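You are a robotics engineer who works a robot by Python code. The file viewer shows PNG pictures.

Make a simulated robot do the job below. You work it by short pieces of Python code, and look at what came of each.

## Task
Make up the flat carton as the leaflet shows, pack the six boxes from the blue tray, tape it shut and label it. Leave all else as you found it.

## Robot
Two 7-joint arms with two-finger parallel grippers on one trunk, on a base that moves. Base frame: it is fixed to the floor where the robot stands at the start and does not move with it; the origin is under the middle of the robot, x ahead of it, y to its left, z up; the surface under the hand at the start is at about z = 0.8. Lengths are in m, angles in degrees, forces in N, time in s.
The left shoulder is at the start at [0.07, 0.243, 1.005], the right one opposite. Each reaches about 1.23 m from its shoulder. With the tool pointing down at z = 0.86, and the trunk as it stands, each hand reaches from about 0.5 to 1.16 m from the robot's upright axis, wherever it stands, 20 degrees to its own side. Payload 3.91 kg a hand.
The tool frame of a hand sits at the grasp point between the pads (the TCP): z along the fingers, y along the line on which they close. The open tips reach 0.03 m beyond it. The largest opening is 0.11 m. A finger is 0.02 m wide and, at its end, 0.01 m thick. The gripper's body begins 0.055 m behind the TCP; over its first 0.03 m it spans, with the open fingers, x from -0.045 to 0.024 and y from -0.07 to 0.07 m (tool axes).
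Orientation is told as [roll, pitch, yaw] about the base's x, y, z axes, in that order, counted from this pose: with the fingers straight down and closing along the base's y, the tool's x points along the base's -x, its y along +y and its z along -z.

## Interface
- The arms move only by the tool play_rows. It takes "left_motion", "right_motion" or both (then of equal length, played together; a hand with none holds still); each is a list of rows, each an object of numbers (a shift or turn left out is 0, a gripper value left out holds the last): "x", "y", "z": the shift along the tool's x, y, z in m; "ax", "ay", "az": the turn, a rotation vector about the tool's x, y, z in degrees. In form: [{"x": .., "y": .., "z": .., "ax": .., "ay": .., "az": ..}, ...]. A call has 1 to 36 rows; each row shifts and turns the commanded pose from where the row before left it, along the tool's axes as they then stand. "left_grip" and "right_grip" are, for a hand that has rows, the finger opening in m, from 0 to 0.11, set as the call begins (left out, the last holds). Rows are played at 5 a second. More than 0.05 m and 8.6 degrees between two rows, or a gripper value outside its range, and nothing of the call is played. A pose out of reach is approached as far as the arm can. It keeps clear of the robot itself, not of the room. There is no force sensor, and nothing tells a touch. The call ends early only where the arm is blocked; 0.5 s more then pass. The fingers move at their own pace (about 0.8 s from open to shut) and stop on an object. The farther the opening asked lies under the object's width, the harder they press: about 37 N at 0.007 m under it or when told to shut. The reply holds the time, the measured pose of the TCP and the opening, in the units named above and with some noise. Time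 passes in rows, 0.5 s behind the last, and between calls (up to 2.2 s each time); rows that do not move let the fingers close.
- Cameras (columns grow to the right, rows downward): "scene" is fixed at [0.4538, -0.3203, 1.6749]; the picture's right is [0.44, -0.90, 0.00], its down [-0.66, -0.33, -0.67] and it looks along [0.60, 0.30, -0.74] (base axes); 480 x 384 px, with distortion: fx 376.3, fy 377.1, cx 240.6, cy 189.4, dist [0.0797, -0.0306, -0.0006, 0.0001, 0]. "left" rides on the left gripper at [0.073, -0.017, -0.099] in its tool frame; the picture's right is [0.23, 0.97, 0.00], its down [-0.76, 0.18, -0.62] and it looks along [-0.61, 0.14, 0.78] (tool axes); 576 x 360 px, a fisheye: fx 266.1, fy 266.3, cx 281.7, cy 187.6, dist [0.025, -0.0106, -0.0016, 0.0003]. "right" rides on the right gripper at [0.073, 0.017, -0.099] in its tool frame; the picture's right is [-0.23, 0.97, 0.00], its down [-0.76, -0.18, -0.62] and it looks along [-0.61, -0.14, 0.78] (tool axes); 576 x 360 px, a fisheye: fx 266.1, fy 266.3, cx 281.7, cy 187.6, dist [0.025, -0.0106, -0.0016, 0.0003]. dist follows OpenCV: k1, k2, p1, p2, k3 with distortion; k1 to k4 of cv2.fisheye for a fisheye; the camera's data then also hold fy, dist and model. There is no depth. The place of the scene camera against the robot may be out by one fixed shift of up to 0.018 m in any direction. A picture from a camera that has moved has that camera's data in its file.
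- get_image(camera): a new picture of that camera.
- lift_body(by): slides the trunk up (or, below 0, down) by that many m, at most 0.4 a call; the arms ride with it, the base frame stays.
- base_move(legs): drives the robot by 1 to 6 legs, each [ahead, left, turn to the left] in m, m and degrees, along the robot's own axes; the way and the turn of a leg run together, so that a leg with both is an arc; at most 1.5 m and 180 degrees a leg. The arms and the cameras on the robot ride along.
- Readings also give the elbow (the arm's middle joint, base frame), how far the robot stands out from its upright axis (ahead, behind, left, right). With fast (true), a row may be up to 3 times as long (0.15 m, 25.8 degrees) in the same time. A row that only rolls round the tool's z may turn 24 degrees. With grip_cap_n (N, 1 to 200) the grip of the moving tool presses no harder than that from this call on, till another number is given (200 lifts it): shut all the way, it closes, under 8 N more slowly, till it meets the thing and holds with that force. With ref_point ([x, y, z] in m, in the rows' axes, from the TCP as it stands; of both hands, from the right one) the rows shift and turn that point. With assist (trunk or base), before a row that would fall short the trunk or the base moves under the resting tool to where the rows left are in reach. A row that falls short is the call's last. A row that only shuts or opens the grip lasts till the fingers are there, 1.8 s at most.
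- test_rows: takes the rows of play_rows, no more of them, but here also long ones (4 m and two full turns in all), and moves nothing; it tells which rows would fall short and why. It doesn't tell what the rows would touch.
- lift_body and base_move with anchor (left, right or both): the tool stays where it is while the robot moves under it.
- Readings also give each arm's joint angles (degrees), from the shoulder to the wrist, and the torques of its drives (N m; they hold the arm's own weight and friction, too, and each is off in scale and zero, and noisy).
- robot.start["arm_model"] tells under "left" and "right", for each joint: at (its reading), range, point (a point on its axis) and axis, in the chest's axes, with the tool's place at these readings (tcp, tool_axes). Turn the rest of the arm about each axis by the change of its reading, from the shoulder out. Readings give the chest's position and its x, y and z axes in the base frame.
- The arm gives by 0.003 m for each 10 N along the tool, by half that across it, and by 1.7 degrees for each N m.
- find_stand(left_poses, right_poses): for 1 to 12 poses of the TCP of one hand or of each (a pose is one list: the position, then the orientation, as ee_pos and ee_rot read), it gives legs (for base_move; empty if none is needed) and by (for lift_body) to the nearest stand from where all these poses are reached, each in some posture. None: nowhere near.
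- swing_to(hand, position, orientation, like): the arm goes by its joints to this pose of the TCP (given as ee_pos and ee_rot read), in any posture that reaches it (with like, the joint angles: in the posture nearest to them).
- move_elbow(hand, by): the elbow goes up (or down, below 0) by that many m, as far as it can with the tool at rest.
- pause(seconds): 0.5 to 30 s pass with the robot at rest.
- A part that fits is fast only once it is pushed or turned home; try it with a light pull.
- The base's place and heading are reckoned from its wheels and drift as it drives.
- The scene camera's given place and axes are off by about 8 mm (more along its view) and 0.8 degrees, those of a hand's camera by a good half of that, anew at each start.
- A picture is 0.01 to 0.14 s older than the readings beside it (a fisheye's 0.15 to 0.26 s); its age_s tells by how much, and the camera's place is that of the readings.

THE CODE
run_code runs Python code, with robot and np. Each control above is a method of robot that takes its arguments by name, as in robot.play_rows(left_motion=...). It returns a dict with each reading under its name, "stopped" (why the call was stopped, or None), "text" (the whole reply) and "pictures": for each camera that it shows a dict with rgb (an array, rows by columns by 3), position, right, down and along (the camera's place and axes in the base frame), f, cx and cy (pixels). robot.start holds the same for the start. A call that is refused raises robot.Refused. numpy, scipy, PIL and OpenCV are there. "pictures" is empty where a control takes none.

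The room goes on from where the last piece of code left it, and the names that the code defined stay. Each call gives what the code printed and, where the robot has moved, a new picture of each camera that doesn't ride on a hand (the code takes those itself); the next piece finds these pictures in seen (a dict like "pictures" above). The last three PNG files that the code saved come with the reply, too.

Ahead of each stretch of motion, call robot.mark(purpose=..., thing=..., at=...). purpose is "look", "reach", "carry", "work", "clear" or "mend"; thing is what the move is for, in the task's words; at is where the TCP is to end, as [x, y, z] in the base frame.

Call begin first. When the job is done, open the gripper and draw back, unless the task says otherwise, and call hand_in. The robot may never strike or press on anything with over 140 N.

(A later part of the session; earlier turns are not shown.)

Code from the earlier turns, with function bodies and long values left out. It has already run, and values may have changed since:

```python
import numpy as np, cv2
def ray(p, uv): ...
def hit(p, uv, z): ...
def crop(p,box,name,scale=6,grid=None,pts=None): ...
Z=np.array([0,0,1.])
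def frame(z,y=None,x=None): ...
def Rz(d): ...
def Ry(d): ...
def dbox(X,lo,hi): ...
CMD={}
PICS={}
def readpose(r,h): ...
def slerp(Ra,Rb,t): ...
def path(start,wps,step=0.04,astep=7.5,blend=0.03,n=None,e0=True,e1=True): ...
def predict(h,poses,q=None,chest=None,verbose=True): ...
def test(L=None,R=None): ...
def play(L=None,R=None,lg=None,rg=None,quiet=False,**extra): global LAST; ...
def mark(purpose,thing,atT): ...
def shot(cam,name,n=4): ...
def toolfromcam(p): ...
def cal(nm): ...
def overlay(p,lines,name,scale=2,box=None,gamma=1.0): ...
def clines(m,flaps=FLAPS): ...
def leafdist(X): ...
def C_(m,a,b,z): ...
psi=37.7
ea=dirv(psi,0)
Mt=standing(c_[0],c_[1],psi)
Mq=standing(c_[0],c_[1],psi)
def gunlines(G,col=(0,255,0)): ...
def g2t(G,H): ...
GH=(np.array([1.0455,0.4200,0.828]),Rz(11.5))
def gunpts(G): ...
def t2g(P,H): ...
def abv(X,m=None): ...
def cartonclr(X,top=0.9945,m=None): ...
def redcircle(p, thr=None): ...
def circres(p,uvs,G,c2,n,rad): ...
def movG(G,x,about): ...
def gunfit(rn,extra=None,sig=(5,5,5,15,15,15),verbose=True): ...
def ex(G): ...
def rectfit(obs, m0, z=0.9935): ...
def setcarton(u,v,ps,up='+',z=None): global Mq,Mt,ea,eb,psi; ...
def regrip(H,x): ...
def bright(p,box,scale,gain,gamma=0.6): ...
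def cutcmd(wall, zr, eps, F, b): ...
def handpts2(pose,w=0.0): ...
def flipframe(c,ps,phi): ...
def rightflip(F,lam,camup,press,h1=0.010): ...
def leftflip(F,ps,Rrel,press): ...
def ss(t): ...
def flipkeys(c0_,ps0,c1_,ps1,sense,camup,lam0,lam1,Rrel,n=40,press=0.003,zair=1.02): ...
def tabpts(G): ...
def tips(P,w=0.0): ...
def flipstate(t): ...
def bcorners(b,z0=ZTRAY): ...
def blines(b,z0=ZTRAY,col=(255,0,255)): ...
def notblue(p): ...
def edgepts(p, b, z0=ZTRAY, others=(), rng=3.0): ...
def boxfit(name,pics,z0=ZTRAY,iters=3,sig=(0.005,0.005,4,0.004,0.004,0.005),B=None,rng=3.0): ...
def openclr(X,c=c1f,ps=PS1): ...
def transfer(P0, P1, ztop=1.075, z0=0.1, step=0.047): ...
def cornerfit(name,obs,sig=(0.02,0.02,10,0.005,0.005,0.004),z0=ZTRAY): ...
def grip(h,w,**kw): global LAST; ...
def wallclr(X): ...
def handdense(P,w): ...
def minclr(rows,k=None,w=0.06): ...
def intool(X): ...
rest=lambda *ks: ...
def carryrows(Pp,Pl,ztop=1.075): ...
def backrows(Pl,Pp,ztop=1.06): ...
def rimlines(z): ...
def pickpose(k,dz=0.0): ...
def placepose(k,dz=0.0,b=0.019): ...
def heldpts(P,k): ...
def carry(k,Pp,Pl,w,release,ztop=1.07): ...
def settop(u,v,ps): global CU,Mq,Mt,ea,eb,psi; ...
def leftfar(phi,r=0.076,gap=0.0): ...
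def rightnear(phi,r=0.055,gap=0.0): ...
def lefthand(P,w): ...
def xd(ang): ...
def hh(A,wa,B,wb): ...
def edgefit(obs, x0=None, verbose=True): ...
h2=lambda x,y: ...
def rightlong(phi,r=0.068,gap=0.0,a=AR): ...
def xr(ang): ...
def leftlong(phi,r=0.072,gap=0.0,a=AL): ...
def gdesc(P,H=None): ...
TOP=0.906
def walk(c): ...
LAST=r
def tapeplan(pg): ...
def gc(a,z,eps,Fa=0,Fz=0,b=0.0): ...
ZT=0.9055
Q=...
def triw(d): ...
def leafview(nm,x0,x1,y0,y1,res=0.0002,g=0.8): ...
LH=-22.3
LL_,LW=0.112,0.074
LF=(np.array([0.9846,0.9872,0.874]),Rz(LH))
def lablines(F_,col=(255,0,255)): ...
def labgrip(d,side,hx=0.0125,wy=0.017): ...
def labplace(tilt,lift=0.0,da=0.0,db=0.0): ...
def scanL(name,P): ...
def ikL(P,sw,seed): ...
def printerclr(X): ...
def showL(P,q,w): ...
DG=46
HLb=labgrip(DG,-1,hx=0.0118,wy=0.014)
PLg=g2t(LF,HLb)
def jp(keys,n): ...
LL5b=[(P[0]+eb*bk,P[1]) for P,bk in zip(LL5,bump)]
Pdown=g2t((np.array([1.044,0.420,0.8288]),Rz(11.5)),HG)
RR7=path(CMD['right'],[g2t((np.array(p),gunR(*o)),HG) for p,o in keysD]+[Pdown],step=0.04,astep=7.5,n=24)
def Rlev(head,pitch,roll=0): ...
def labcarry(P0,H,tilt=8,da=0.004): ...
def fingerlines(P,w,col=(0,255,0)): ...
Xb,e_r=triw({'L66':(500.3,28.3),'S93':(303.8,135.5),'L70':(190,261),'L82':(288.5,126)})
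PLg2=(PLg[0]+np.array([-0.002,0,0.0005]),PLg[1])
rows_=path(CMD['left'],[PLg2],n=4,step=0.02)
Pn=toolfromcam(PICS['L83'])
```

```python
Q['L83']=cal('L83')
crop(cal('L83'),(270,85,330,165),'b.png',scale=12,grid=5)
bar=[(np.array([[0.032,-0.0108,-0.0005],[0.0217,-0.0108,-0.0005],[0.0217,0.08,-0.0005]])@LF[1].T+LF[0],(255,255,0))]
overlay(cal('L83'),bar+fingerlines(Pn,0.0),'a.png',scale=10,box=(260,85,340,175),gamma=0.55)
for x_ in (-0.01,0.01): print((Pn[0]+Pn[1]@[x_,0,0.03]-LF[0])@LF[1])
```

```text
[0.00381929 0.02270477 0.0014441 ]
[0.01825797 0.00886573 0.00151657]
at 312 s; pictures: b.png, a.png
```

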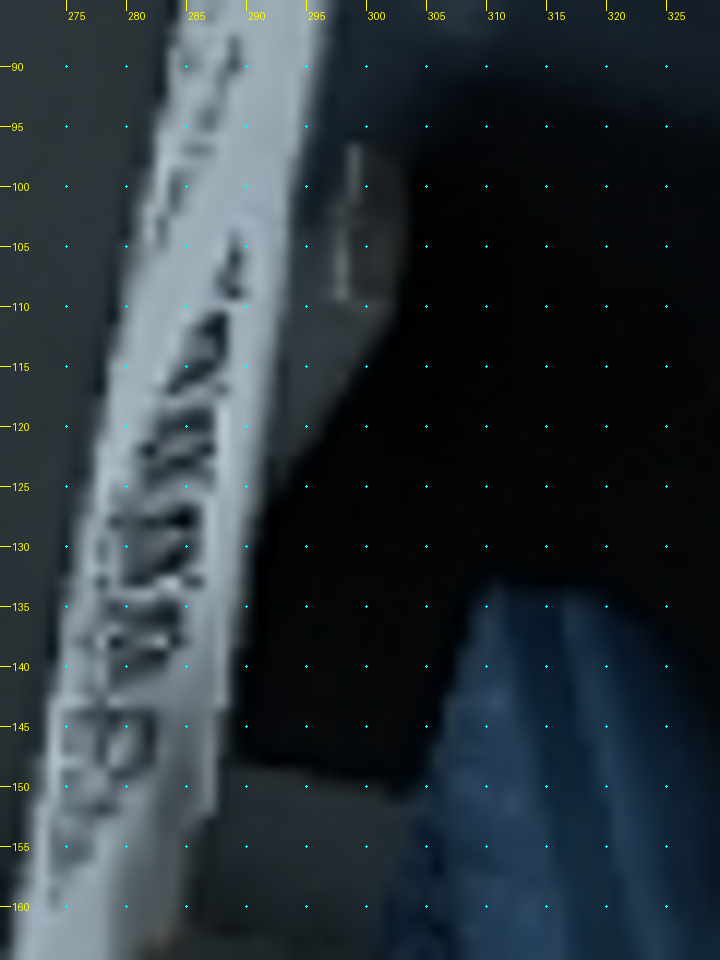

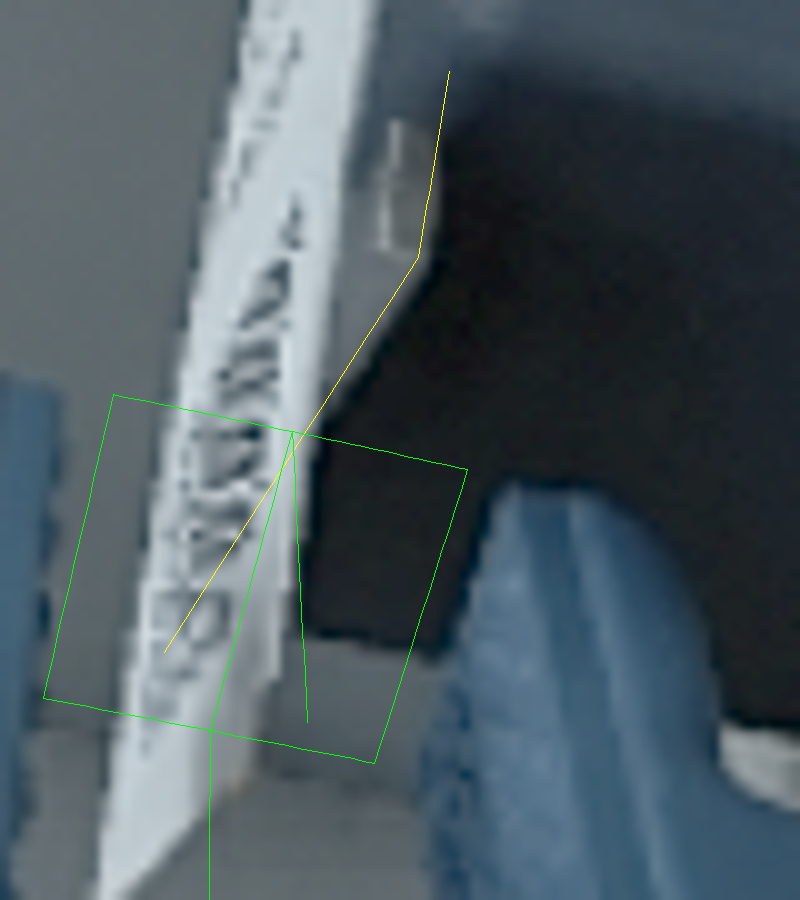

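```python
RV=frame(-Z,x=ea); R0=CMD['right']; PW=(C_(Mt,0.075,-0.19,1.02),RV)
RR8=path(R0,[(R0[0]-R0[1][:,2]*0.035+Z*0.025,R0[1]),(np.array([0.88,0.45,0.975]),slerp(R0[1],RV,0.45)),PW],step=0.04,astep=7.5)
XG=gunpts(GH); qr=predict('right',RR8)
for B,q in zip(RR8,qr):
    X=handdense(B,0.052); print(B[0].round(3),'carton %.3f gun %.3f leaf %.3f'%(cartonclr(X,TOP),np.linalg.norm(X[:,None]-XG[None],axis=2).min(),leafdist(X).min()),q.round(0))
mark('reach','label; right hand off the tape gun',PLg2[0])
r=play(L=[CMD['left']]*len(RR8),R=RR8,lg=0.0)
shot('scene','S95',4); shot('left','L84',4); shot('right','R95',3); Pn=toolfromcam(PICS['L84'])
overlay(cal('L84'),lablines(LF)+fingerlines(Pn,0.001),'a.png',scale=4,box=(180,0,400,220),gamma=0.6)
overlay(cal('S95'),lablines(LF)+gunlines(GH)+clines(Mq,[]),'c.png',scale=3,box=(150,60,480,384))
```

```text
predict right n 11 ikerr 0.0001 margin 19 (j6) {'shelf': np.float64(0.476), 'table': np.float64(0.139), 'wall': np.float64(0.224)} q_end [  54.   21.  -53.   71.   51.  -96. -147.] sw 54
[0.83  0.408 0.848] carton 0.077 gun 0.016 leaf 0.229 [ 22.  37. -61. 108.  -5. -80. -96.]
[0.822 0.409 0.886] carton 0.086 gun 0.021 leaf 0.244 [ 23.  37. -60. 112.  -3. -83. -98.]
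[0.839 0.422 0.918] carton 0.082 gun 0.046 leaf 0.235 [  26.   38.  -58.  112.    8.  -85. -105.]
[0.861 0.437 0.948] carton 0.077 gun 0.063 leaf 0.227 [  30.   37.  -56.  111.   18.  -88. -111.]
[0.885 0.455 0.973] carton 0.083 gun 0.085 leaf 0.216 [  35.   36.  -55.  108.   28.  -90. -118.]
[0.915 0.478 0.985] carton 0.086 gun 0.097 leaf 0.194 [  38.   34.  -54.  102.   34.  -91. -123.]
[0.945 0.502 0.994] carton 0.089 gun 0.106 leaf 0.171 [  42.   31.  -53.   96.   39.  -92. -129.]
[0.976 0.527 1.003] carton 0.093 gun 0.117 leaf 0.148 [  46.   28.  -53.   88.   44.  -93. -135.]
[1.006 0.551 1.011] carton 0.099 gun 0.136 leaf 0.125 [  50.   25.  -53.   80.   48.  -95. -141.]
[1.027 0.568 1.017] carton 0.103 gun 0.154 leaf 0.106 [  53.   23.  -53.   74.   50.  -96. -145.]
[1.037 0.575 1.02 ] carton 0.105 gun 0.162 leaf 0.096 [  54.   21.  -53.   71.   51.  -96. -147.]
t 315.3 stopped: None
  left p [0.9733 0.9843 0.875 ] z [0.91 0.4  0.01] w 0.0  err [1.9 0.7 0.5] mm [ 0.2 -0.5  0.1] deg
     q [ 40.2  11.9 -35.3  37.4  38.2  20.3  84.1] sw 38 elbow [0.37 0.72 1.08] tau [40.61, 7.69, 10.21, 13.28, 0.12, 0.75, -0.24]
  right p [1.0395 0.5742 1.0221] z [ 0.01  0.01 -1.  ] w 0.0519  err [ 2.9 -1.1  2.1] mm [ 0.3 -0.4 -0.1] deg
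     q [  53.5   22.3  -52.7   73.1   50.9  -96.9 -146.2] sw 54 elbow [0.82 0.11 1.18] tau [38.74, 7.33, 13.68, 8.87, 0.18, 0.24, 0.05]
at 315 s; pictures: scene, a.png, c.png
```

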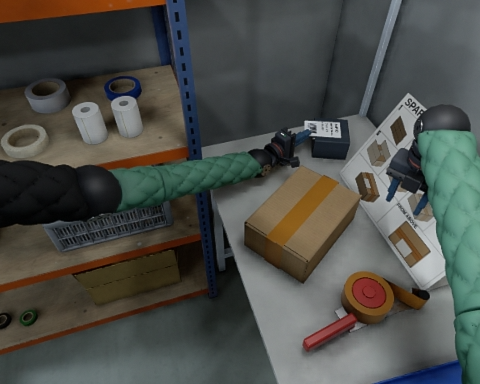

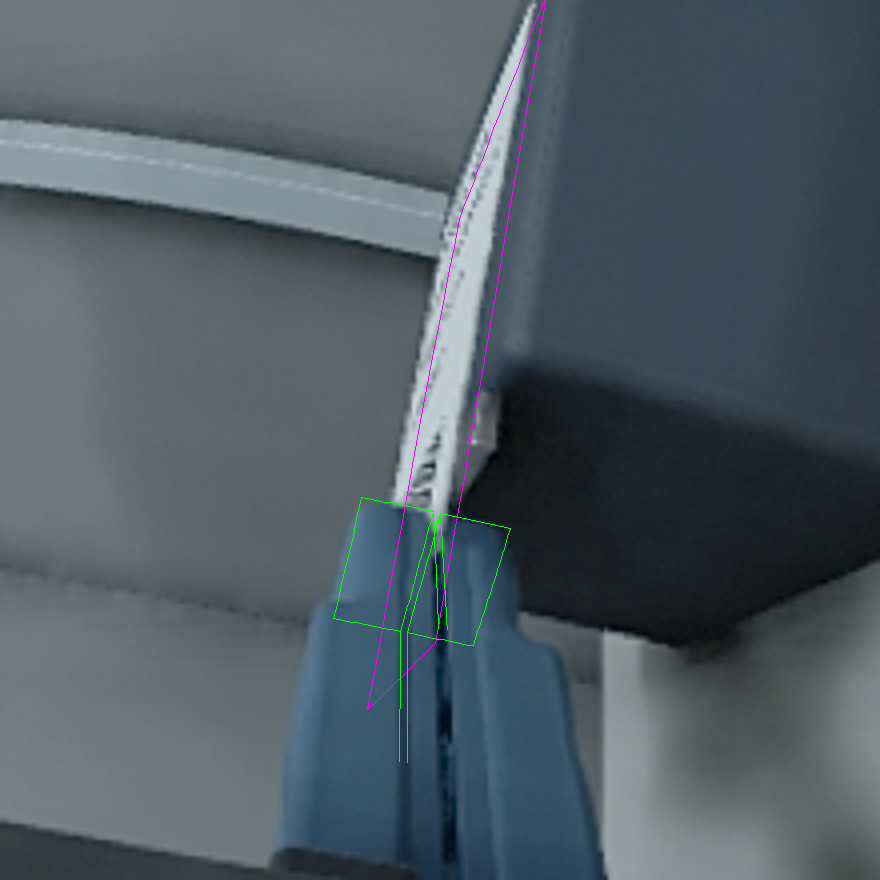

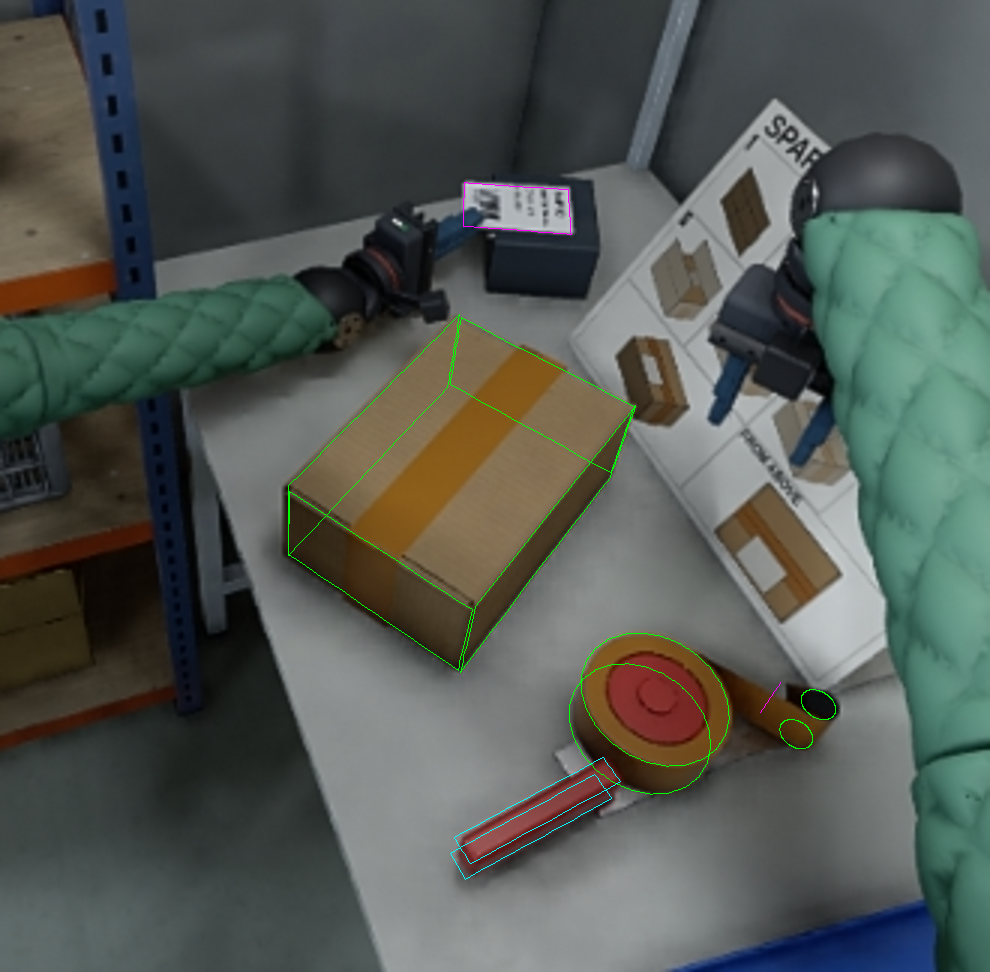

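```python
L0=CMD['left']; hL=LF[1][:,0]
rows_=[(L0[0]+Z*z-hL*b_k,L0[1]) for z,b_k in ((0.002,0.001),(0.007,0.003),(0.016,0.006),(0.026,0.008))]
mark('carry','label',g2t(labplace(8),HLb)[0])
r=play(L=rows_)
shot('scene','S96',4); shot('left','L85',4); shot('right','R96',3); Pn2=toolfromcam(PICS['L85'])
HLm=(LF[1].T@(Pn[0]-LF[0]-Z*0.001),LF[1].T@Pn[1]); Fh=t2g(Pn2,HLm); print(HLm,HLb)
overlay(cal('L85'),lablines(Fh)+fingerlines(Pn2,0.001),'a.png',scale=4,box=(180,0,400,220),gamma=0.6)
overlay(cal('S96'),lablines(Fh),'c.png',scale=12,box=(275,102,362,167),gamma=0.7)
```

```text
t 316.4 stopped: None
  left p [0.9662 0.9887 0.9004] z [0.91 0.41 0.01] w 0.0  err [ 2.2  2.  -0.1] mm [ 0.  -0.3  0.3] deg
     q [ 37.5  13.2 -31.   44.8  39.   15.3  80.2] sw 34 elbow [0.35 0.72 1.06] tau [42.13, 5.39, 8.57, 15.66, -0.33, 1.21, -0.17]
(array([-0.00811484, -0.00618202,  0.00035051]), array([[ 0.72237839,  0.00726949,  0.69145978],
       [-0.69149562,  0.00497584,  0.72236352],
       [ 0.00181062, -0.9999612 ,  0.00862126]])) (array([-0.00903975, -0.00758019,  0.        ]), array([[ 0.7193398 ,  0.        ,  0.69465837],
       [-0.69465837, -0.        ,  0.7193398 ],
       [ 0.        , -1.        , -0.        ]]))
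at 316 s; pictures: scene, a.png, c.png
```

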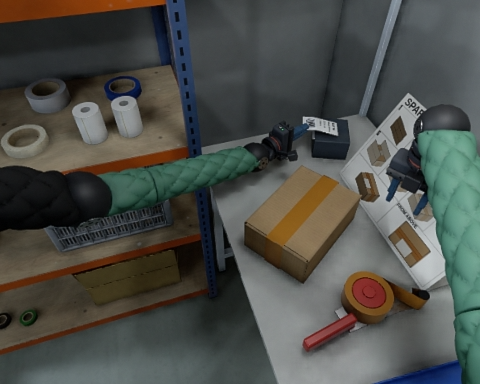

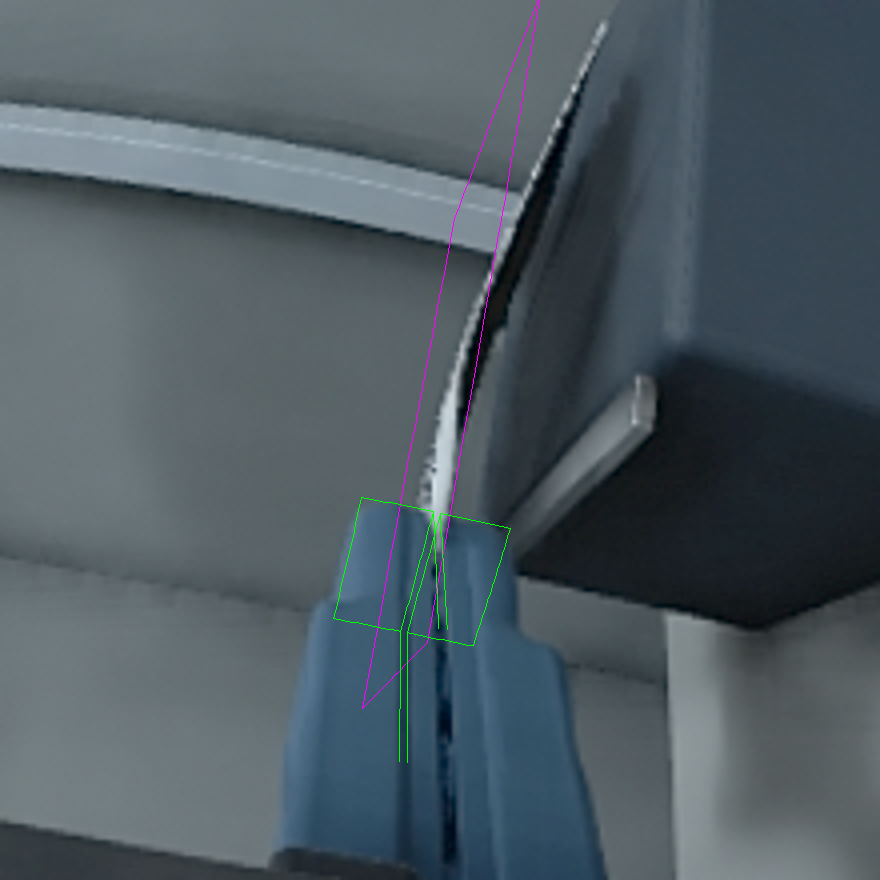

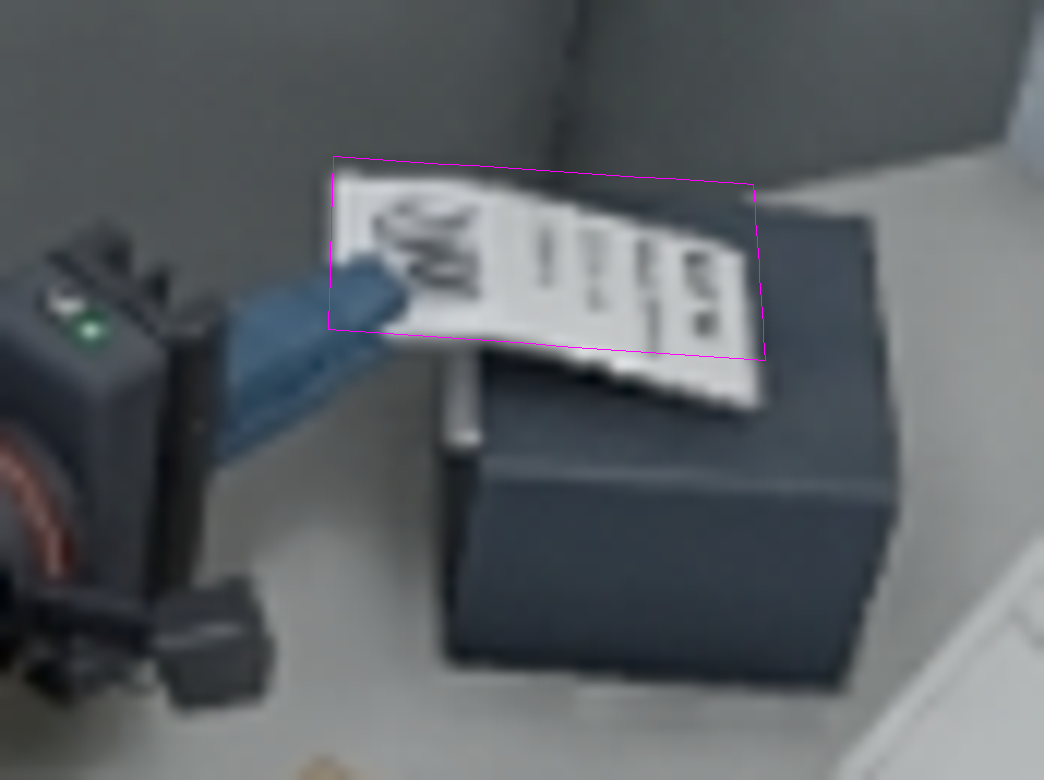

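```python
def labpose(zf,tilt=6,da=0.0,db=0.0,yaw=0.0):
    # label frame with its held corner above its final place, at height zf over the top
    return C_(Mt,-LL_/2+da,-0.0453-LW/2+db,ZT+zf),Rz(psi+yaw)@Ry(tilt)
L0=CMD['left']; h0=LH+DG; Phov=g2t(labpose(0.062,6,0.003),HLm)
ks=[(np.array([0.960,0.978,0.955]),Rlev(h0+4,-2)),(np.array([0.956,0.94,0.995]),Rlev(h0+16,-3)),(np.array([0.925,0.79,1.015]),Rlev(60,-1,1)),(np.array([0.878,0.61,1.0]),slerp(Rlev(77,2),Phov[1],0.6)),Phov]
LL7=path(L0,ks,step=0.034,astep=7.0); qc=predict('left',LL7); XR=handdense(CMD['right'],0.052)
for P,q in zip(LL7,qc):
    showL(P,np.array(q),0.0); Fk=t2g(P,HLm); Xl=lablines(Fk)[0][0]; print('        label low %.3f to right hand %.3f leaf %.3f hh %.3f'%(Xl[:,2].min(),np.linalg.norm(Xl[:,None]-XR[None],axis=2).min(),leafdist(Xl).min(),hh(P,0,CMD['right'],0.052)))
test(LL7,None)
```

```text
predict left n 17 ikerr 0.0002 margin 0 (j2) {'shelf': np.float64(0.039), 'table': np.float64(0.063), 'wall': np.float64(0.185)} q_end [ 11. -23. -20.  74.  78.  74.  -9.] sw -20
[0.963 0.984 0.915] [0.91 0.42 0.01] [ 37.  12. -28.  46.  39.  14.  77.] m 35 shelf 0.039 table 0.063 carton 0.026 printer 0.034 low 0.057 [0.35 0.71 1.06]
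        label low 0.914 to right hand 0.348 leaf 0.090 hh 0.276
[0.961 0.977 0.946] [0.89 0.46 0.03] [ 33.   9. -19.  53.  39.   9.  69.] m 32 shelf 0.056 table 0.090 carton 0.037 printer 0.064 low 0.086 [0.35 0.68 1.04]
        label low 0.946 to right hand 0.338 leaf 0.097 hh 0.258
[0.958 0.962 0.971] [0.84 0.54 0.04] [30.  1. -4. 59. 37.  5. 56.] m 23 shelf 0.098 table 0.113 carton 0.055 printer 0.089 low 0.111 [0.37 0.61 1.01]
        label low 0.971 to right hand 0.325 leaf 0.102 hh 0.228
[0.955 0.939 0.989] [0.77 0.63 0.05] [ 29. -10.  10.  63.  31.   4.  45.] m 13 shelf 0.144 table 0.130 carton 0.041 printer 0.108 low 0.128 [0.4  0.53 1.01]
        label low 0.990 to right hand 0.311 leaf 0.104 hh 0.194
[0.95  0.91  0.999] [0.72 0.69 0.04] [ 28. -18.  18.  67.  27.   3.  39.] m 5 shelf 0.185 table 0.140 carton 0.033 printer 0.122 low 0.138 [0.43 0.46 1.02]
        label low 0.999 to right hand 0.289 leaf 0.101 hh 0.163
[0.943 0.879 1.003] [0.67 0.74 0.04] [ 26. -23.  20.  70.  39.   6.  22.] m 0 shelf 0.219 table 0.146 carton 0.037 printer 0.136 low 0.143 [0.44 0.41 1.03]
        label low 1.003 to right hand 0.266 leaf 0.101 hh 0.135
[0.937 0.847 1.007] [0.61 0.79 0.03] [ 23. -23.  14.  73.  65.  14.  -2.] m 0 shelf 0.254 table 0.148 carton 0.042 printer 0.155 low 0.148 [0.42 0.4  1.02]
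        label low 1.007 to right hand 0.242 leaf 0.107 hh 0.110
[0.93  0.816 1.011] [0.55 0.83 0.02] [ 21. -23.   8.  75.  71.  22.  -7.] m 0 shelf 0.289 table 0.149 carton 0.046 printer 0.178 low 0.152 [0.4  0.39 1.01]
        label low 1.011 to right hand 0.216 leaf 0.117 hh 0.080
[0.923 0.785 1.013] [0.49 0.87 0.02] [ 19. -23.   4.  76.  73.  30.  -9.] m 0 shelf 0.324 table 0.149 carton 0.049 printer 0.203 low 0.155 [0.39 0.38 1.  ]
        label low 1.012 to right hand 0.193 leaf 0.126 hh 0.053
[0.916 0.754 1.012] [0.44 0.9  0.  ] [ 17. -23.  -0.  77.  75.  37. -10.] m 0 shelf 0.357 table 0.148 carton 0.048 printer 0.227 low 0.154 [0.38 0.36 1.  ]
        label low 1.009 to right hand 0.174 leaf 0.135 hh 0.036
[0.907 0.723 1.009] [ 0.38  0.92 -0.01] [ 16. -23.  -4.  78.  76.  44. -10.] m 0 shelf 0.389 table 0.147 carton 0.046 printer 0.253 low 0.152 [0.37 0.36 1.  ]
        label low 1.005 to right hand 0.153 leaf 0.143 hh 0.036
[0.899 0.692 1.007] [ 0.33  0.94 -0.02] [ 14. -23.  -8.  78.  77.  51. -10.] m 0 shelf 0.419 table 0.146 carton 0.044 printer 0.279 low 0.150 [0.36 0.35 0.99]
        label low 1.001 to right hand 0.135 leaf 0.152 hh 0.033
[0.891 0.661 1.004] [ 0.27  0.96 -0.03] [ 13. -23. -12.  78.  77.  58. -11.] m 0 shelf 0.441 table 0.145 carton 0.042 printer 0.307 low 0.148 [0.36 0.34 0.99]
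        label low 0.997 to right hand 0.116 leaf 0.161 hh 0.044
[0.883 0.63  1.001] [ 0.21  0.98 -0.05] [ 13. -23. -15.  77.  78.  65. -10.] m 0 shelf 0.442 table 0.144 carton 0.042 printer 0.335 low 0.146 [0.35 0.34 0.99]
        label low 0.992 to right hand 0.097 leaf 0.170 hh 0.056
[0.875 0.602 0.989] [ 0.16  0.99 -0.06] [ 12. -23. -18.  76.  78.  70. -10.] m 0 shelf 0.443 table 0.137 carton 0.032 printer 0.359 low 0.134 [0.35 0.33 0.99]
        label low 0.978 to right hand 0.084 leaf 0.175 hh 0.078
[0.869 0.585 0.975] [ 0.15  0.99 -0.06] [ 11. -23. -19.  75.  78.  73.  -9.] m 0 shelf 0.444 table 0.129 carton 0.019 printer 0.372 low 0.120 [0.35 0.33 0.99]
        label low 0.963 to right hand 0.080 leaf 0.174 hh 0.095
[0.867 0.578 0.969] [ 0.14  0.99 -0.06] [ 11. -23. -20.  74.  78.  74.  -9.] m 0 shelf 0.444 table 0.125 carton 0.015 printer 0.377 low 0.114 [0.34 0.33 0.99]
        label low 0.956 to right hand 0.080 leaf 0.173 hh 0.103
predict left n 17 ikerr 0.0002 margin 0 (j2) {'shelf': np.float64(0.039), 'table': np.float64(0.063), 'wall': np.float64(0.185)} q_end [ 11. -23. -20.  74.  78.  74.  -9.] sw -20
every row is in reach
at 316 s; pictures: scene
```

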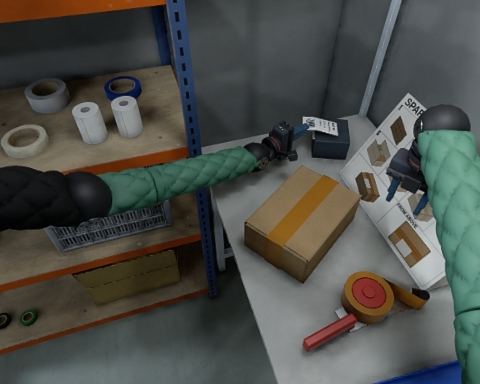

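```python
ks=[(np.array([0.960,0.978,0.958]),Rlev(h0+4,-6)),(np.array([0.948,0.935,1.005]),Rlev(h0+17,-9)),(np.array([0.902,0.79,1.022]),Rlev(61,-5,1)),(np.array([0.866,0.62,1.003]),slerp(Rlev(77,1),Phov[1],0.55)),Phov]
LL7=path(L0,ks,step=0.034,astep=7.0); qc=predict('left',LL7)
for P,q in zip(LL7,qc):
    showL(P,np.array(q),0.0); print('        hh %.3f'%hh(P,0,CMD['right'],0.052))
test(LL7,None)
```

```text
predict left n 17 ikerr 0.0002 margin 0 (j2) {'shelf': np.float64(0.039), 'table': np.float64(0.06), 'wall': np.float64(0.185)} q_end [ 11. -23. -20.  74.  78.  74.  -9.] sw -20
[0.963 0.984 0.915] [0.91 0.42 0.03] [ 37.  12. -29.  46.  39.  15.  78.] m 35 shelf 0.039 table 0.060 carton 0.026 printer 0.034 low 0.056 [0.35 0.71 1.06]
        hh 0.276
[0.96  0.978 0.946] [0.89 0.45 0.09] [ 34.  11. -22.  51.  39.  15.  72.] m 33 shelf 0.052 table 0.080 carton 0.032 printer 0.066 low 0.082 [0.35 0.69 1.04]
        hh 0.260
[0.956 0.963 0.974] [0.84 0.53 0.12] [ 31.   5. -11.  57.  39.  12.  60.] m 27 shelf 0.087 table 0.101 carton 0.050 printer 0.086 low 0.103 [0.35 0.64 1.02]
        hh 0.234
[0.95  0.941 0.995] [0.77 0.62 0.15] [28. -4.  0. 62. 37. 11. 49.] m 19 shelf 0.132 table 0.117 carton 0.040 printer 0.108 low 0.121 [0.37 0.57 1.  ]
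        hh 0.201
[0.941 0.913 1.007] [0.71 0.68 0.15] [ 26. -12.   9.  67.  34.  11.  41.] m 11 shelf 0.172 table 0.129 carton 0.034 printer 0.133 low 0.133 [0.39 0.5  1.  ]
        hh 0.171
[0.931 0.882 1.011] [0.66 0.74 0.13] [ 24. -19.  14.  71.  32.  11.  34.] m 4 shelf 0.209 table 0.136 carton 0.033 printer 0.148 low 0.139 [0.41 0.44 1.01]
        hh 0.146
[0.922 0.852 1.015] [0.61 0.79 0.12] [ 22. -23.  15.  74.  40.  14.  22.] m 0 shelf 0.242 table 0.142 carton 0.039 printer 0.166 low 0.145 [0.41 0.39 1.01]
        hh 0.119
[0.912 0.821 1.018] [0.55 0.83 0.1 ] [ 19. -22.   9.  77.  58.  21.   5.] m 0 shelf 0.276 table 0.142 carton 0.045 printer 0.188 low 0.151 [0.39 0.38 1.  ]
        hh 0.091
[0.903 0.79  1.02 ] [0.48 0.87 0.09] [ 17. -23.   5.  78.  65.  29.  -1.] m 0 shelf 0.311 table 0.144 carton 0.050 printer 0.212 low 0.156 [0.38 0.37 1.  ]
        hh 0.066
[0.895 0.758 1.018] [0.43 0.9  0.06] [ 15. -23.   0.  80.  69.  35.  -5.] m 0 shelf 0.345 table 0.144 carton 0.050 printer 0.235 low 0.156 [0.37 0.36 0.99]
        hh 0.050
[0.889 0.727 1.015] [0.38 0.93 0.04] [ 14. -23.  -4.  80.  72.  43.  -8.] m 0 shelf 0.380 table 0.144 carton 0.048 printer 0.259 low 0.154 [0.36 0.35 0.99]
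        hh 0.042
[0.882 0.695 1.011] [0.32 0.95 0.01] [ 13. -23.  -8.  80.  74.  50.  -9.] m 0 shelf 0.413 table 0.144 carton 0.047 printer 0.284 low 0.153 [0.35 0.34 0.99]
        hh 0.037
[0.875 0.664 1.008] [ 0.26  0.97 -0.01] [ 12. -23. -11.  80.  75.  57. -10.] m 0 shelf 0.442 table 0.144 carton 0.045 printer 0.311 low 0.151 [0.35 0.33 0.99]
        hh 0.050
[0.869 0.633 1.003] [ 0.2   0.98 -0.03] [ 11. -23. -15.  79.  77.  64. -10.] m 0 shelf 0.443 table 0.143 carton 0.042 printer 0.338 low 0.147 [0.34 0.33 0.99]
        hh 0.062
[0.867 0.604 0.989] [ 0.16  0.99 -0.05] [ 11. -23. -18.  77.  77.  70. -10.] m 0 shelf 0.444 table 0.136 carton 0.031 printer 0.360 low 0.134 [0.34 0.33 0.99]
        hh 0.083
[0.867 0.586 0.975] [ 0.14  0.99 -0.06] [ 11. -23. -19.  75.  77.  72.  -9.] m 0 shelf 0.444 table 0.128 carton 0.018 printer 0.372 low 0.120 [0.34 0.33 0.99]
        hh 0.097
[0.867 0.578 0.969] [ 0.14  0.99 -0.06] [ 11. -23. -20.  74.  78.  74.  -9.] m 0 shelf 0.444 table 0.125 carton 0.015 printer 0.377 low 0.114 [0.34 0.33 0.99]
        hh 0.103
predict left n 17 ikerr 0.0002 margin 0 (j2) {'shelf': np.float64(0.039), 'table': np.float64(0.06), 'wall': np.float64(0.185)} q_end [ 11. -23. -20.  74.  78.  74.  -9.] sw -20
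every row is in reach
at 316 s; pictures: scene
```

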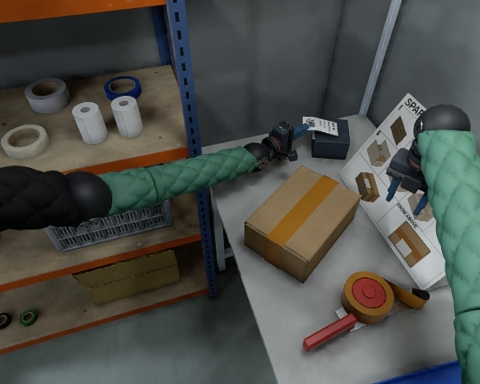

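```python
ks=[(np.array([0.960,0.978,0.958]),Rlev(h0+4,-6)),(np.array([0.946,0.935,1.005]),Rlev(h0+17,-9)),(np.array([0.890,0.79,1.022]),Rlev(61,-5,1)),(np.array([0.858,0.62,1.003]),slerp(Rlev(77,1),Phov[1],0.55)),Phov]
LL7=path(L0,ks,step=0.034,astep=7.0); predict('left',LL7); print(min(hh(P,0,CMD['right'],0.052) for P in LL7),min(cartonclr(lefthand(P,0),TOP) for P in LL7))
r=play(L=LL7)
shot('scene','S97',4); shot('left','L86',4); shot('right','R97',4); Pn2=toolfromcam(PICS['L86']); Fh=t2g(Pn2,HLm)
tgt=lablines((C_(Mt,-LL_/2,-0.0453-LW/2,ZT),Rz(psi)),(0,255,255))
overlay(cal('L86'),lablines(Fh)+tgt+clines(Mq,[]),'a.png',scale=2,gamma=0.6)
overlay(cal('R97'),lablines(Fh)+tgt+clines(Mq,[]),'b.png',scale=2,gamma=0.7)
overlay(cal('S97'),lablines(Fh)+tgt,'c.png',scale=6,box=(230,150,400,320),gamma=0.7)
```

```text
predict left n 17 ikerr 0.0002 margin 0 (j2) {'shelf': np.float64(0.039), 'table': np.float64(0.06), 'wall': np.float64(0.185)} q_end [ 11. -23. -20.  74.  78.  74.  -9.] sw -20
0.043242165708430515 0.015081076517887256
t 321.1 stopped: None
  left p [0.869  0.5767 0.97  ] z [ 0.14  0.99 -0.06] w 0.0  err [ 2.2 -1.6  1.3] mm [ 0.  -0.2 -0.1] deg
     q [ 21.3  -6.9 -44.   75.5 102.9  94.   -8.7] sw 12 elbow [0.34 0.48 0.97] tau [27.47, -16.66, 5.46, 17.6, -1.06, -0.02, -0.2]
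at 321 s; pictures: scene, a.png, b.png, c.png
```

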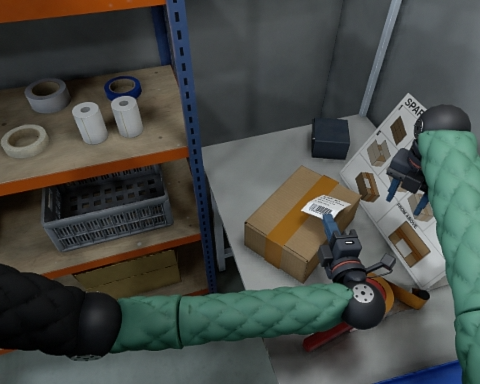

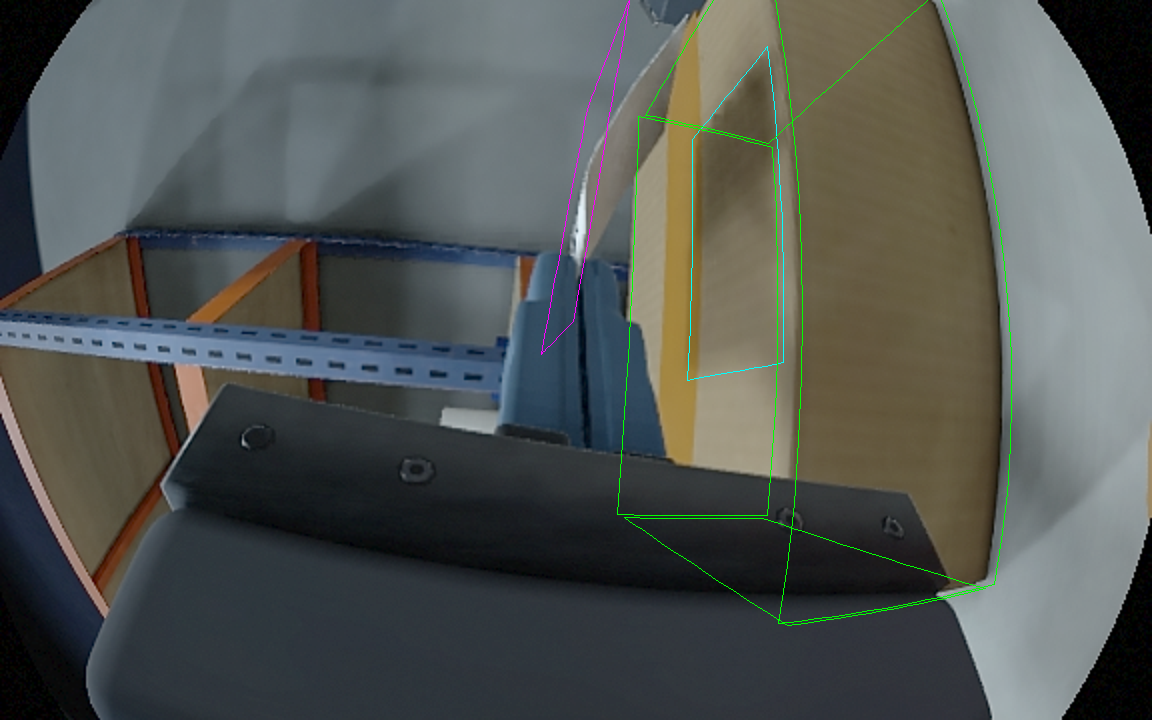

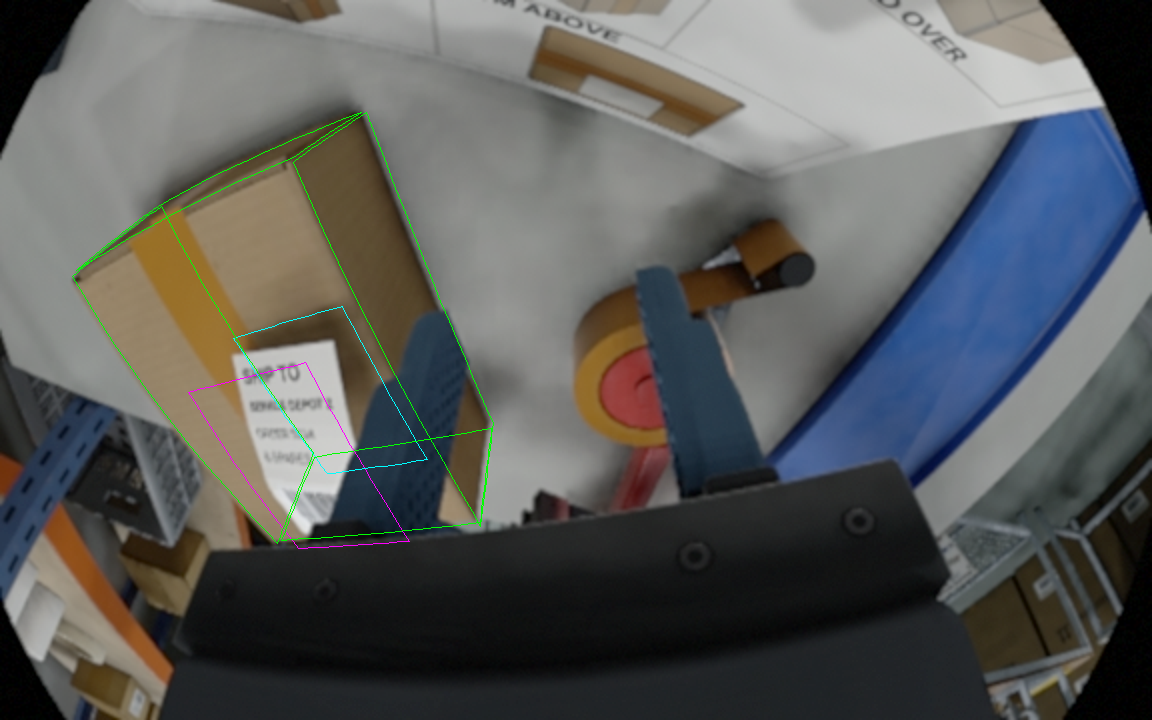

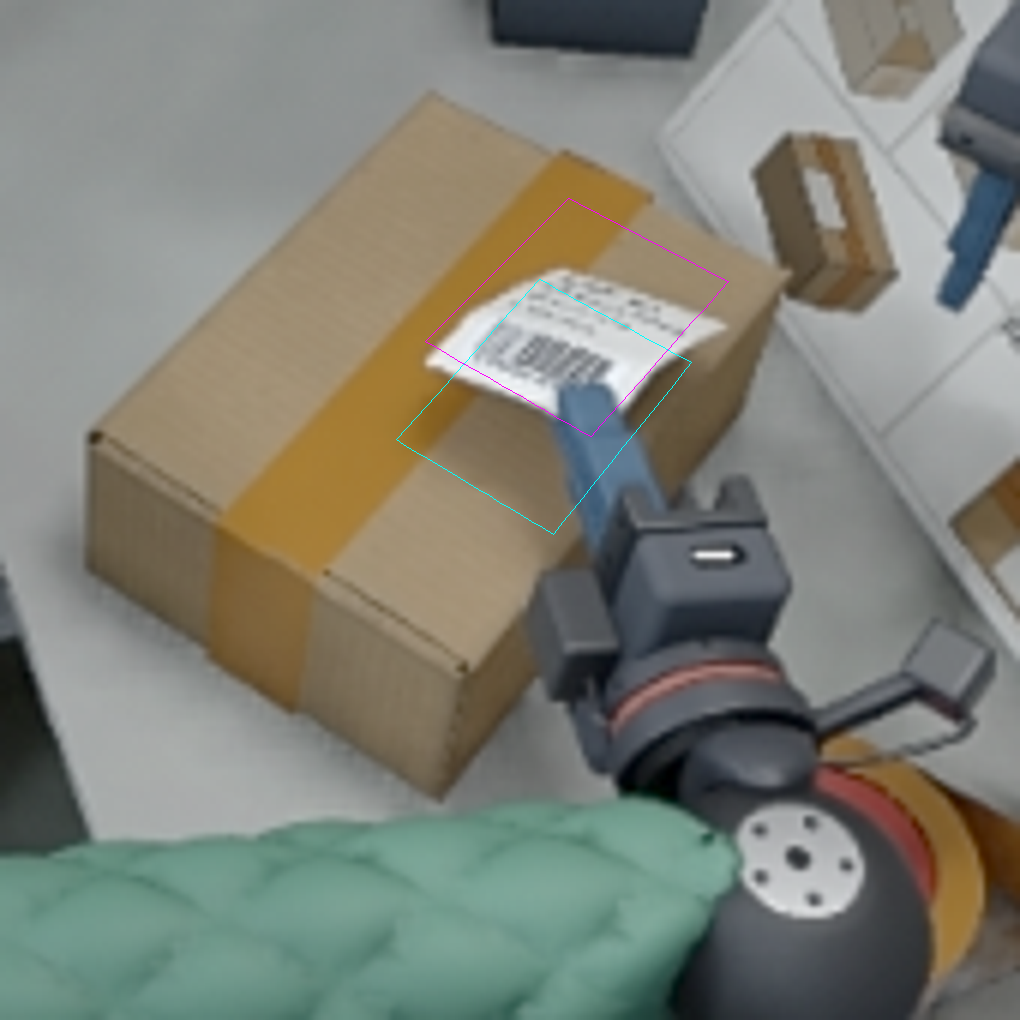

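```python
for n in ('S97','R97','L86'): Q[n]=cal(n)
def triw(d,ref=None):
    A_m=np.zeros((3,3)); b_m=np.zeros(3); rs_=[]
    for n,uv in d.items():
        c=np.array(Q[n]['position']); v=ray(Q[n],uv); w=1/np.linalg.norm(c-[0.9,0.66,0.92])**2; M_=np.eye(3)-np.outer(v,v); A_m+=w*M_; b_m+=w*M_@c; rs_.append((M_,c))
    X=np.linalg.solve(A_m,b_m); return X,[round(float(np.linalg.norm(M_@(X-c))*1000),1) for M_,c in rs_]
s6=lambda x,y:(230+x/6-0.5,150+y/6-0.5)
for nm,d in (('farL',{'S97':s6(553,268),'R97':h2(233,355)}),('farR',{'S97':s6(727,326),'R97':h2(333,341),'L86':h2(688,14)}),('farR2',{'S97':s6(727,326),'R97':h2(333,341)})):
    X,e_r=triw(d); print(nm,abv(X).round(4),e_r)
print('nearL',abv(hit(Q['S97'],s6(425,361),0.958)).round(4)); print(abv(lablines(Fh)[0][0]).round(4))
crop(Q['L86'],(270,0,370,140),'a.png',scale=8,grid=10)
overlay(Q['R97'],[],'b.png',scale=6,box=(20,40,220,280),gamma=0.7)
```

```text
farL [ 0.0533 -0.0146  0.9194] [0.5, 0.1]
farR [ 0.0552 -0.0886  0.9375] [3.0, 1.0, 0.6]
farR2 [ 0.0563 -0.09    0.9379] [1.8, 0.2]
nearL [-0.0527 -0.0131  0.958 ]
[[-0.0515 -0.0851  0.9677]
 [ 0.06   -0.0853  0.9566]
 [ 0.06   -0.0113  0.9563]
 [-0.0514 -0.0111  0.9674]
 [-0.0515 -0.0851  0.9677]]
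at 321 s; pictures: a.png, b.png
```

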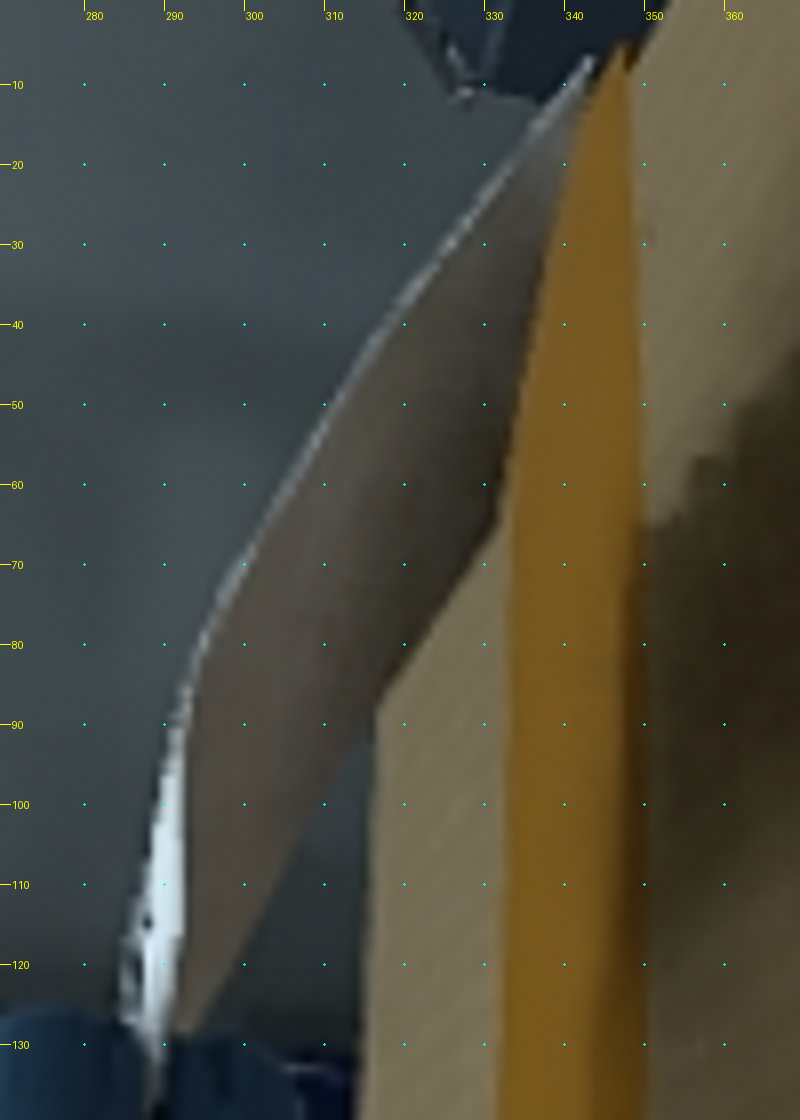

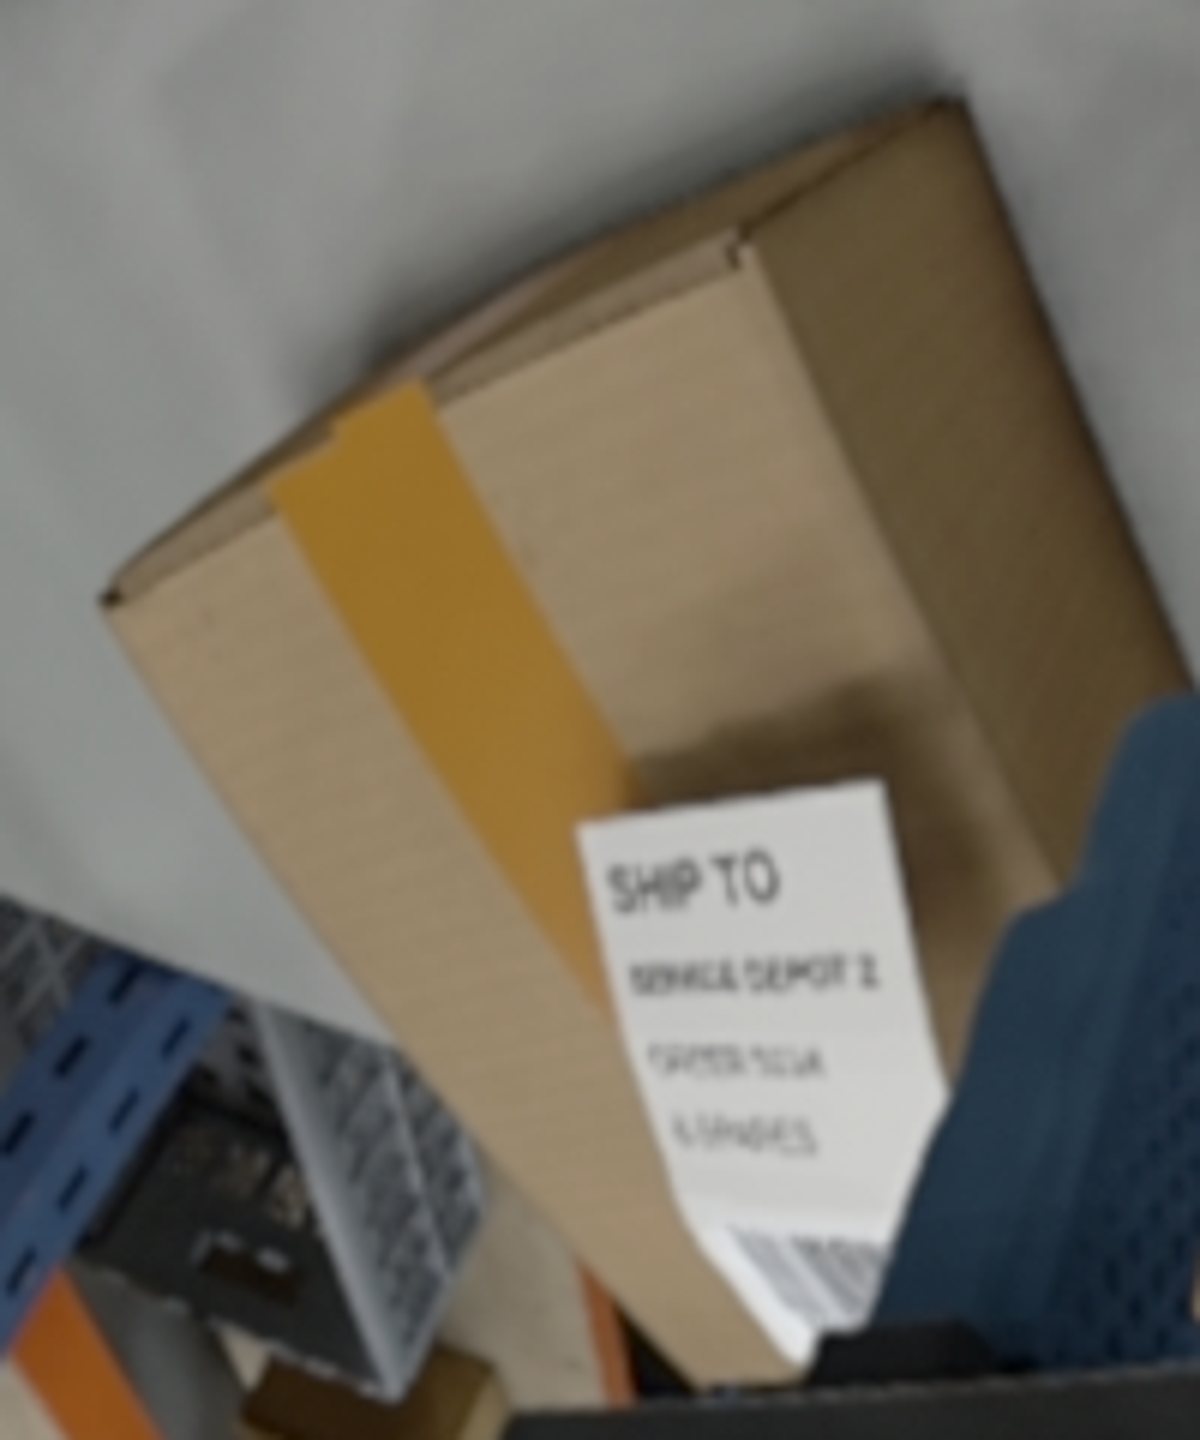

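```python
DB=0.0045
def LP(zf,da): return g2t(labpose(zf-0.001,6,da,DB,yaw=1.0),HLm)
Lrows=[LP(0.059,0.0035),LP(0.052,0.0035),LP(0.043,0.002),LP(0.034,0.000),LP(0.027,-0.0012),LP(0.024,-0.0016)]
def PRs(a,dz,b=-0.0453): return (C_(Mt,a-0.002,b+0.001,ZT+0.03+dz),RV)
RR9=path(CMD['right'],[(C_(Mt,0.055,-0.09,1.005),RV),PRs(0.036,0.035)],step=0.03,n=8)
Lrows+=[Lrows[-1]]*(len(RR9)-len(Lrows))
predict('right',RR9+[PRs(0.036,-0.004),PRs(-0.042,-0.004)]); predict('left',Lrows)
for A_k,B in zip(Lrows,RR9):
    X=lefthand(A_k,0.001); d_=dbox(abv(X),[-0.1313,-0.091,0.8],[0.1313,0.091,ZT]); print(abv(A_k[0]).round(4),'body %.3f fingers %.3f hh %.3f'%(d_[:-24].min(),d_[-24:].min(),hh(A_k,0,B,0.05)))
r=play(L=Lrows,R=RR9,rg=0.04)
shot('scene','S98',4); shot('left','L87',4); shot('right','R98',4)
overlay(cal('L87'),tgt,'a.png',scale=3,box=(200,0,520,300),gamma=0.6)
overlay(cal('R98'),tgt+clines(Mq,[]),'b.png',scale=2,gamma=0.7)
overlay(cal('S98'),tgt,'c.png',scale=6,box=(230,150,400,320),gamma=0.7)
```

```text
predict right n 10 ikerr 0.0002 margin 18 (j6) {'shelf': np.float64(0.333), 'table': np.float64(0.221), 'wall': np.float64(0.232)} q_end [  44.   17.  -58.   82.   45.  -95. -133.] sw 51
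predict left n 8 ikerr 0.0001 margin 16 (j2) {'shelf': np.float64(0.382), 'table': np.float64(0.092), 'wall': np.float64(0.418)} q_end [ 21.  -7. -44.  70. 103.  94.  -4.] sw 12
[-0.0604 -0.0841  0.9647] body 0.011 fingers 0.046 hh 0.102
[-0.0604 -0.0841  0.9577] body 0.006 fingers 0.039 hh 0.101
[-0.0619 -0.0841  0.9487] body 0.007 fingers 0.030 hh 0.094
[-0.0639 -0.0841  0.9397] body 0.009 fingers 0.021 hh 0.088
[-0.0651 -0.0841  0.9327] body 0.010 fingers 0.014 hh 0.083
[-0.0655 -0.0841  0.9297] body 0.010 fingers 0.011 hh 0.074
[-0.0655 -0.0841  0.9297] body 0.010 fingers 0.011 hh 0.064
[-0.0655 -0.0841  0.9297] body 0.010 fingers 0.011 hh 0.061
t 323.9 stopped: None
  left p [0.8624 0.5789 0.931 ] z [ 0.12  0.99 -0.06] w 0.0  err [ 1.7 -0.4  1.3] mm [ 0.  -0.2  0.2] deg
     q [ 20.9  -7.3 -43.8  71.1 102.5  94.3  -4.5] sw 12 elbow [0.34 0.48 0.97] tau [27.72, -15.1, 5.21, 17.81, -1.17, 0.19, -0.28]
  right p [0.9198 0.6701 0.9733] z [ 0.  0. -1.] w 0.0397  err [1.5 0.4 2.8] mm [ 0.2 -0.1 -0.1] deg
     q [  50.9   13.5  -57.    73.    46.6  -95.6 -137.3] sw 51 elbow [0.78 0.18 1.15] tau [37.02, -0.2, 13.2, 7.92, -0.01, 0.0, 0.01]
at 324 s; pictures: scene, a.png, b.png, c.png
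```

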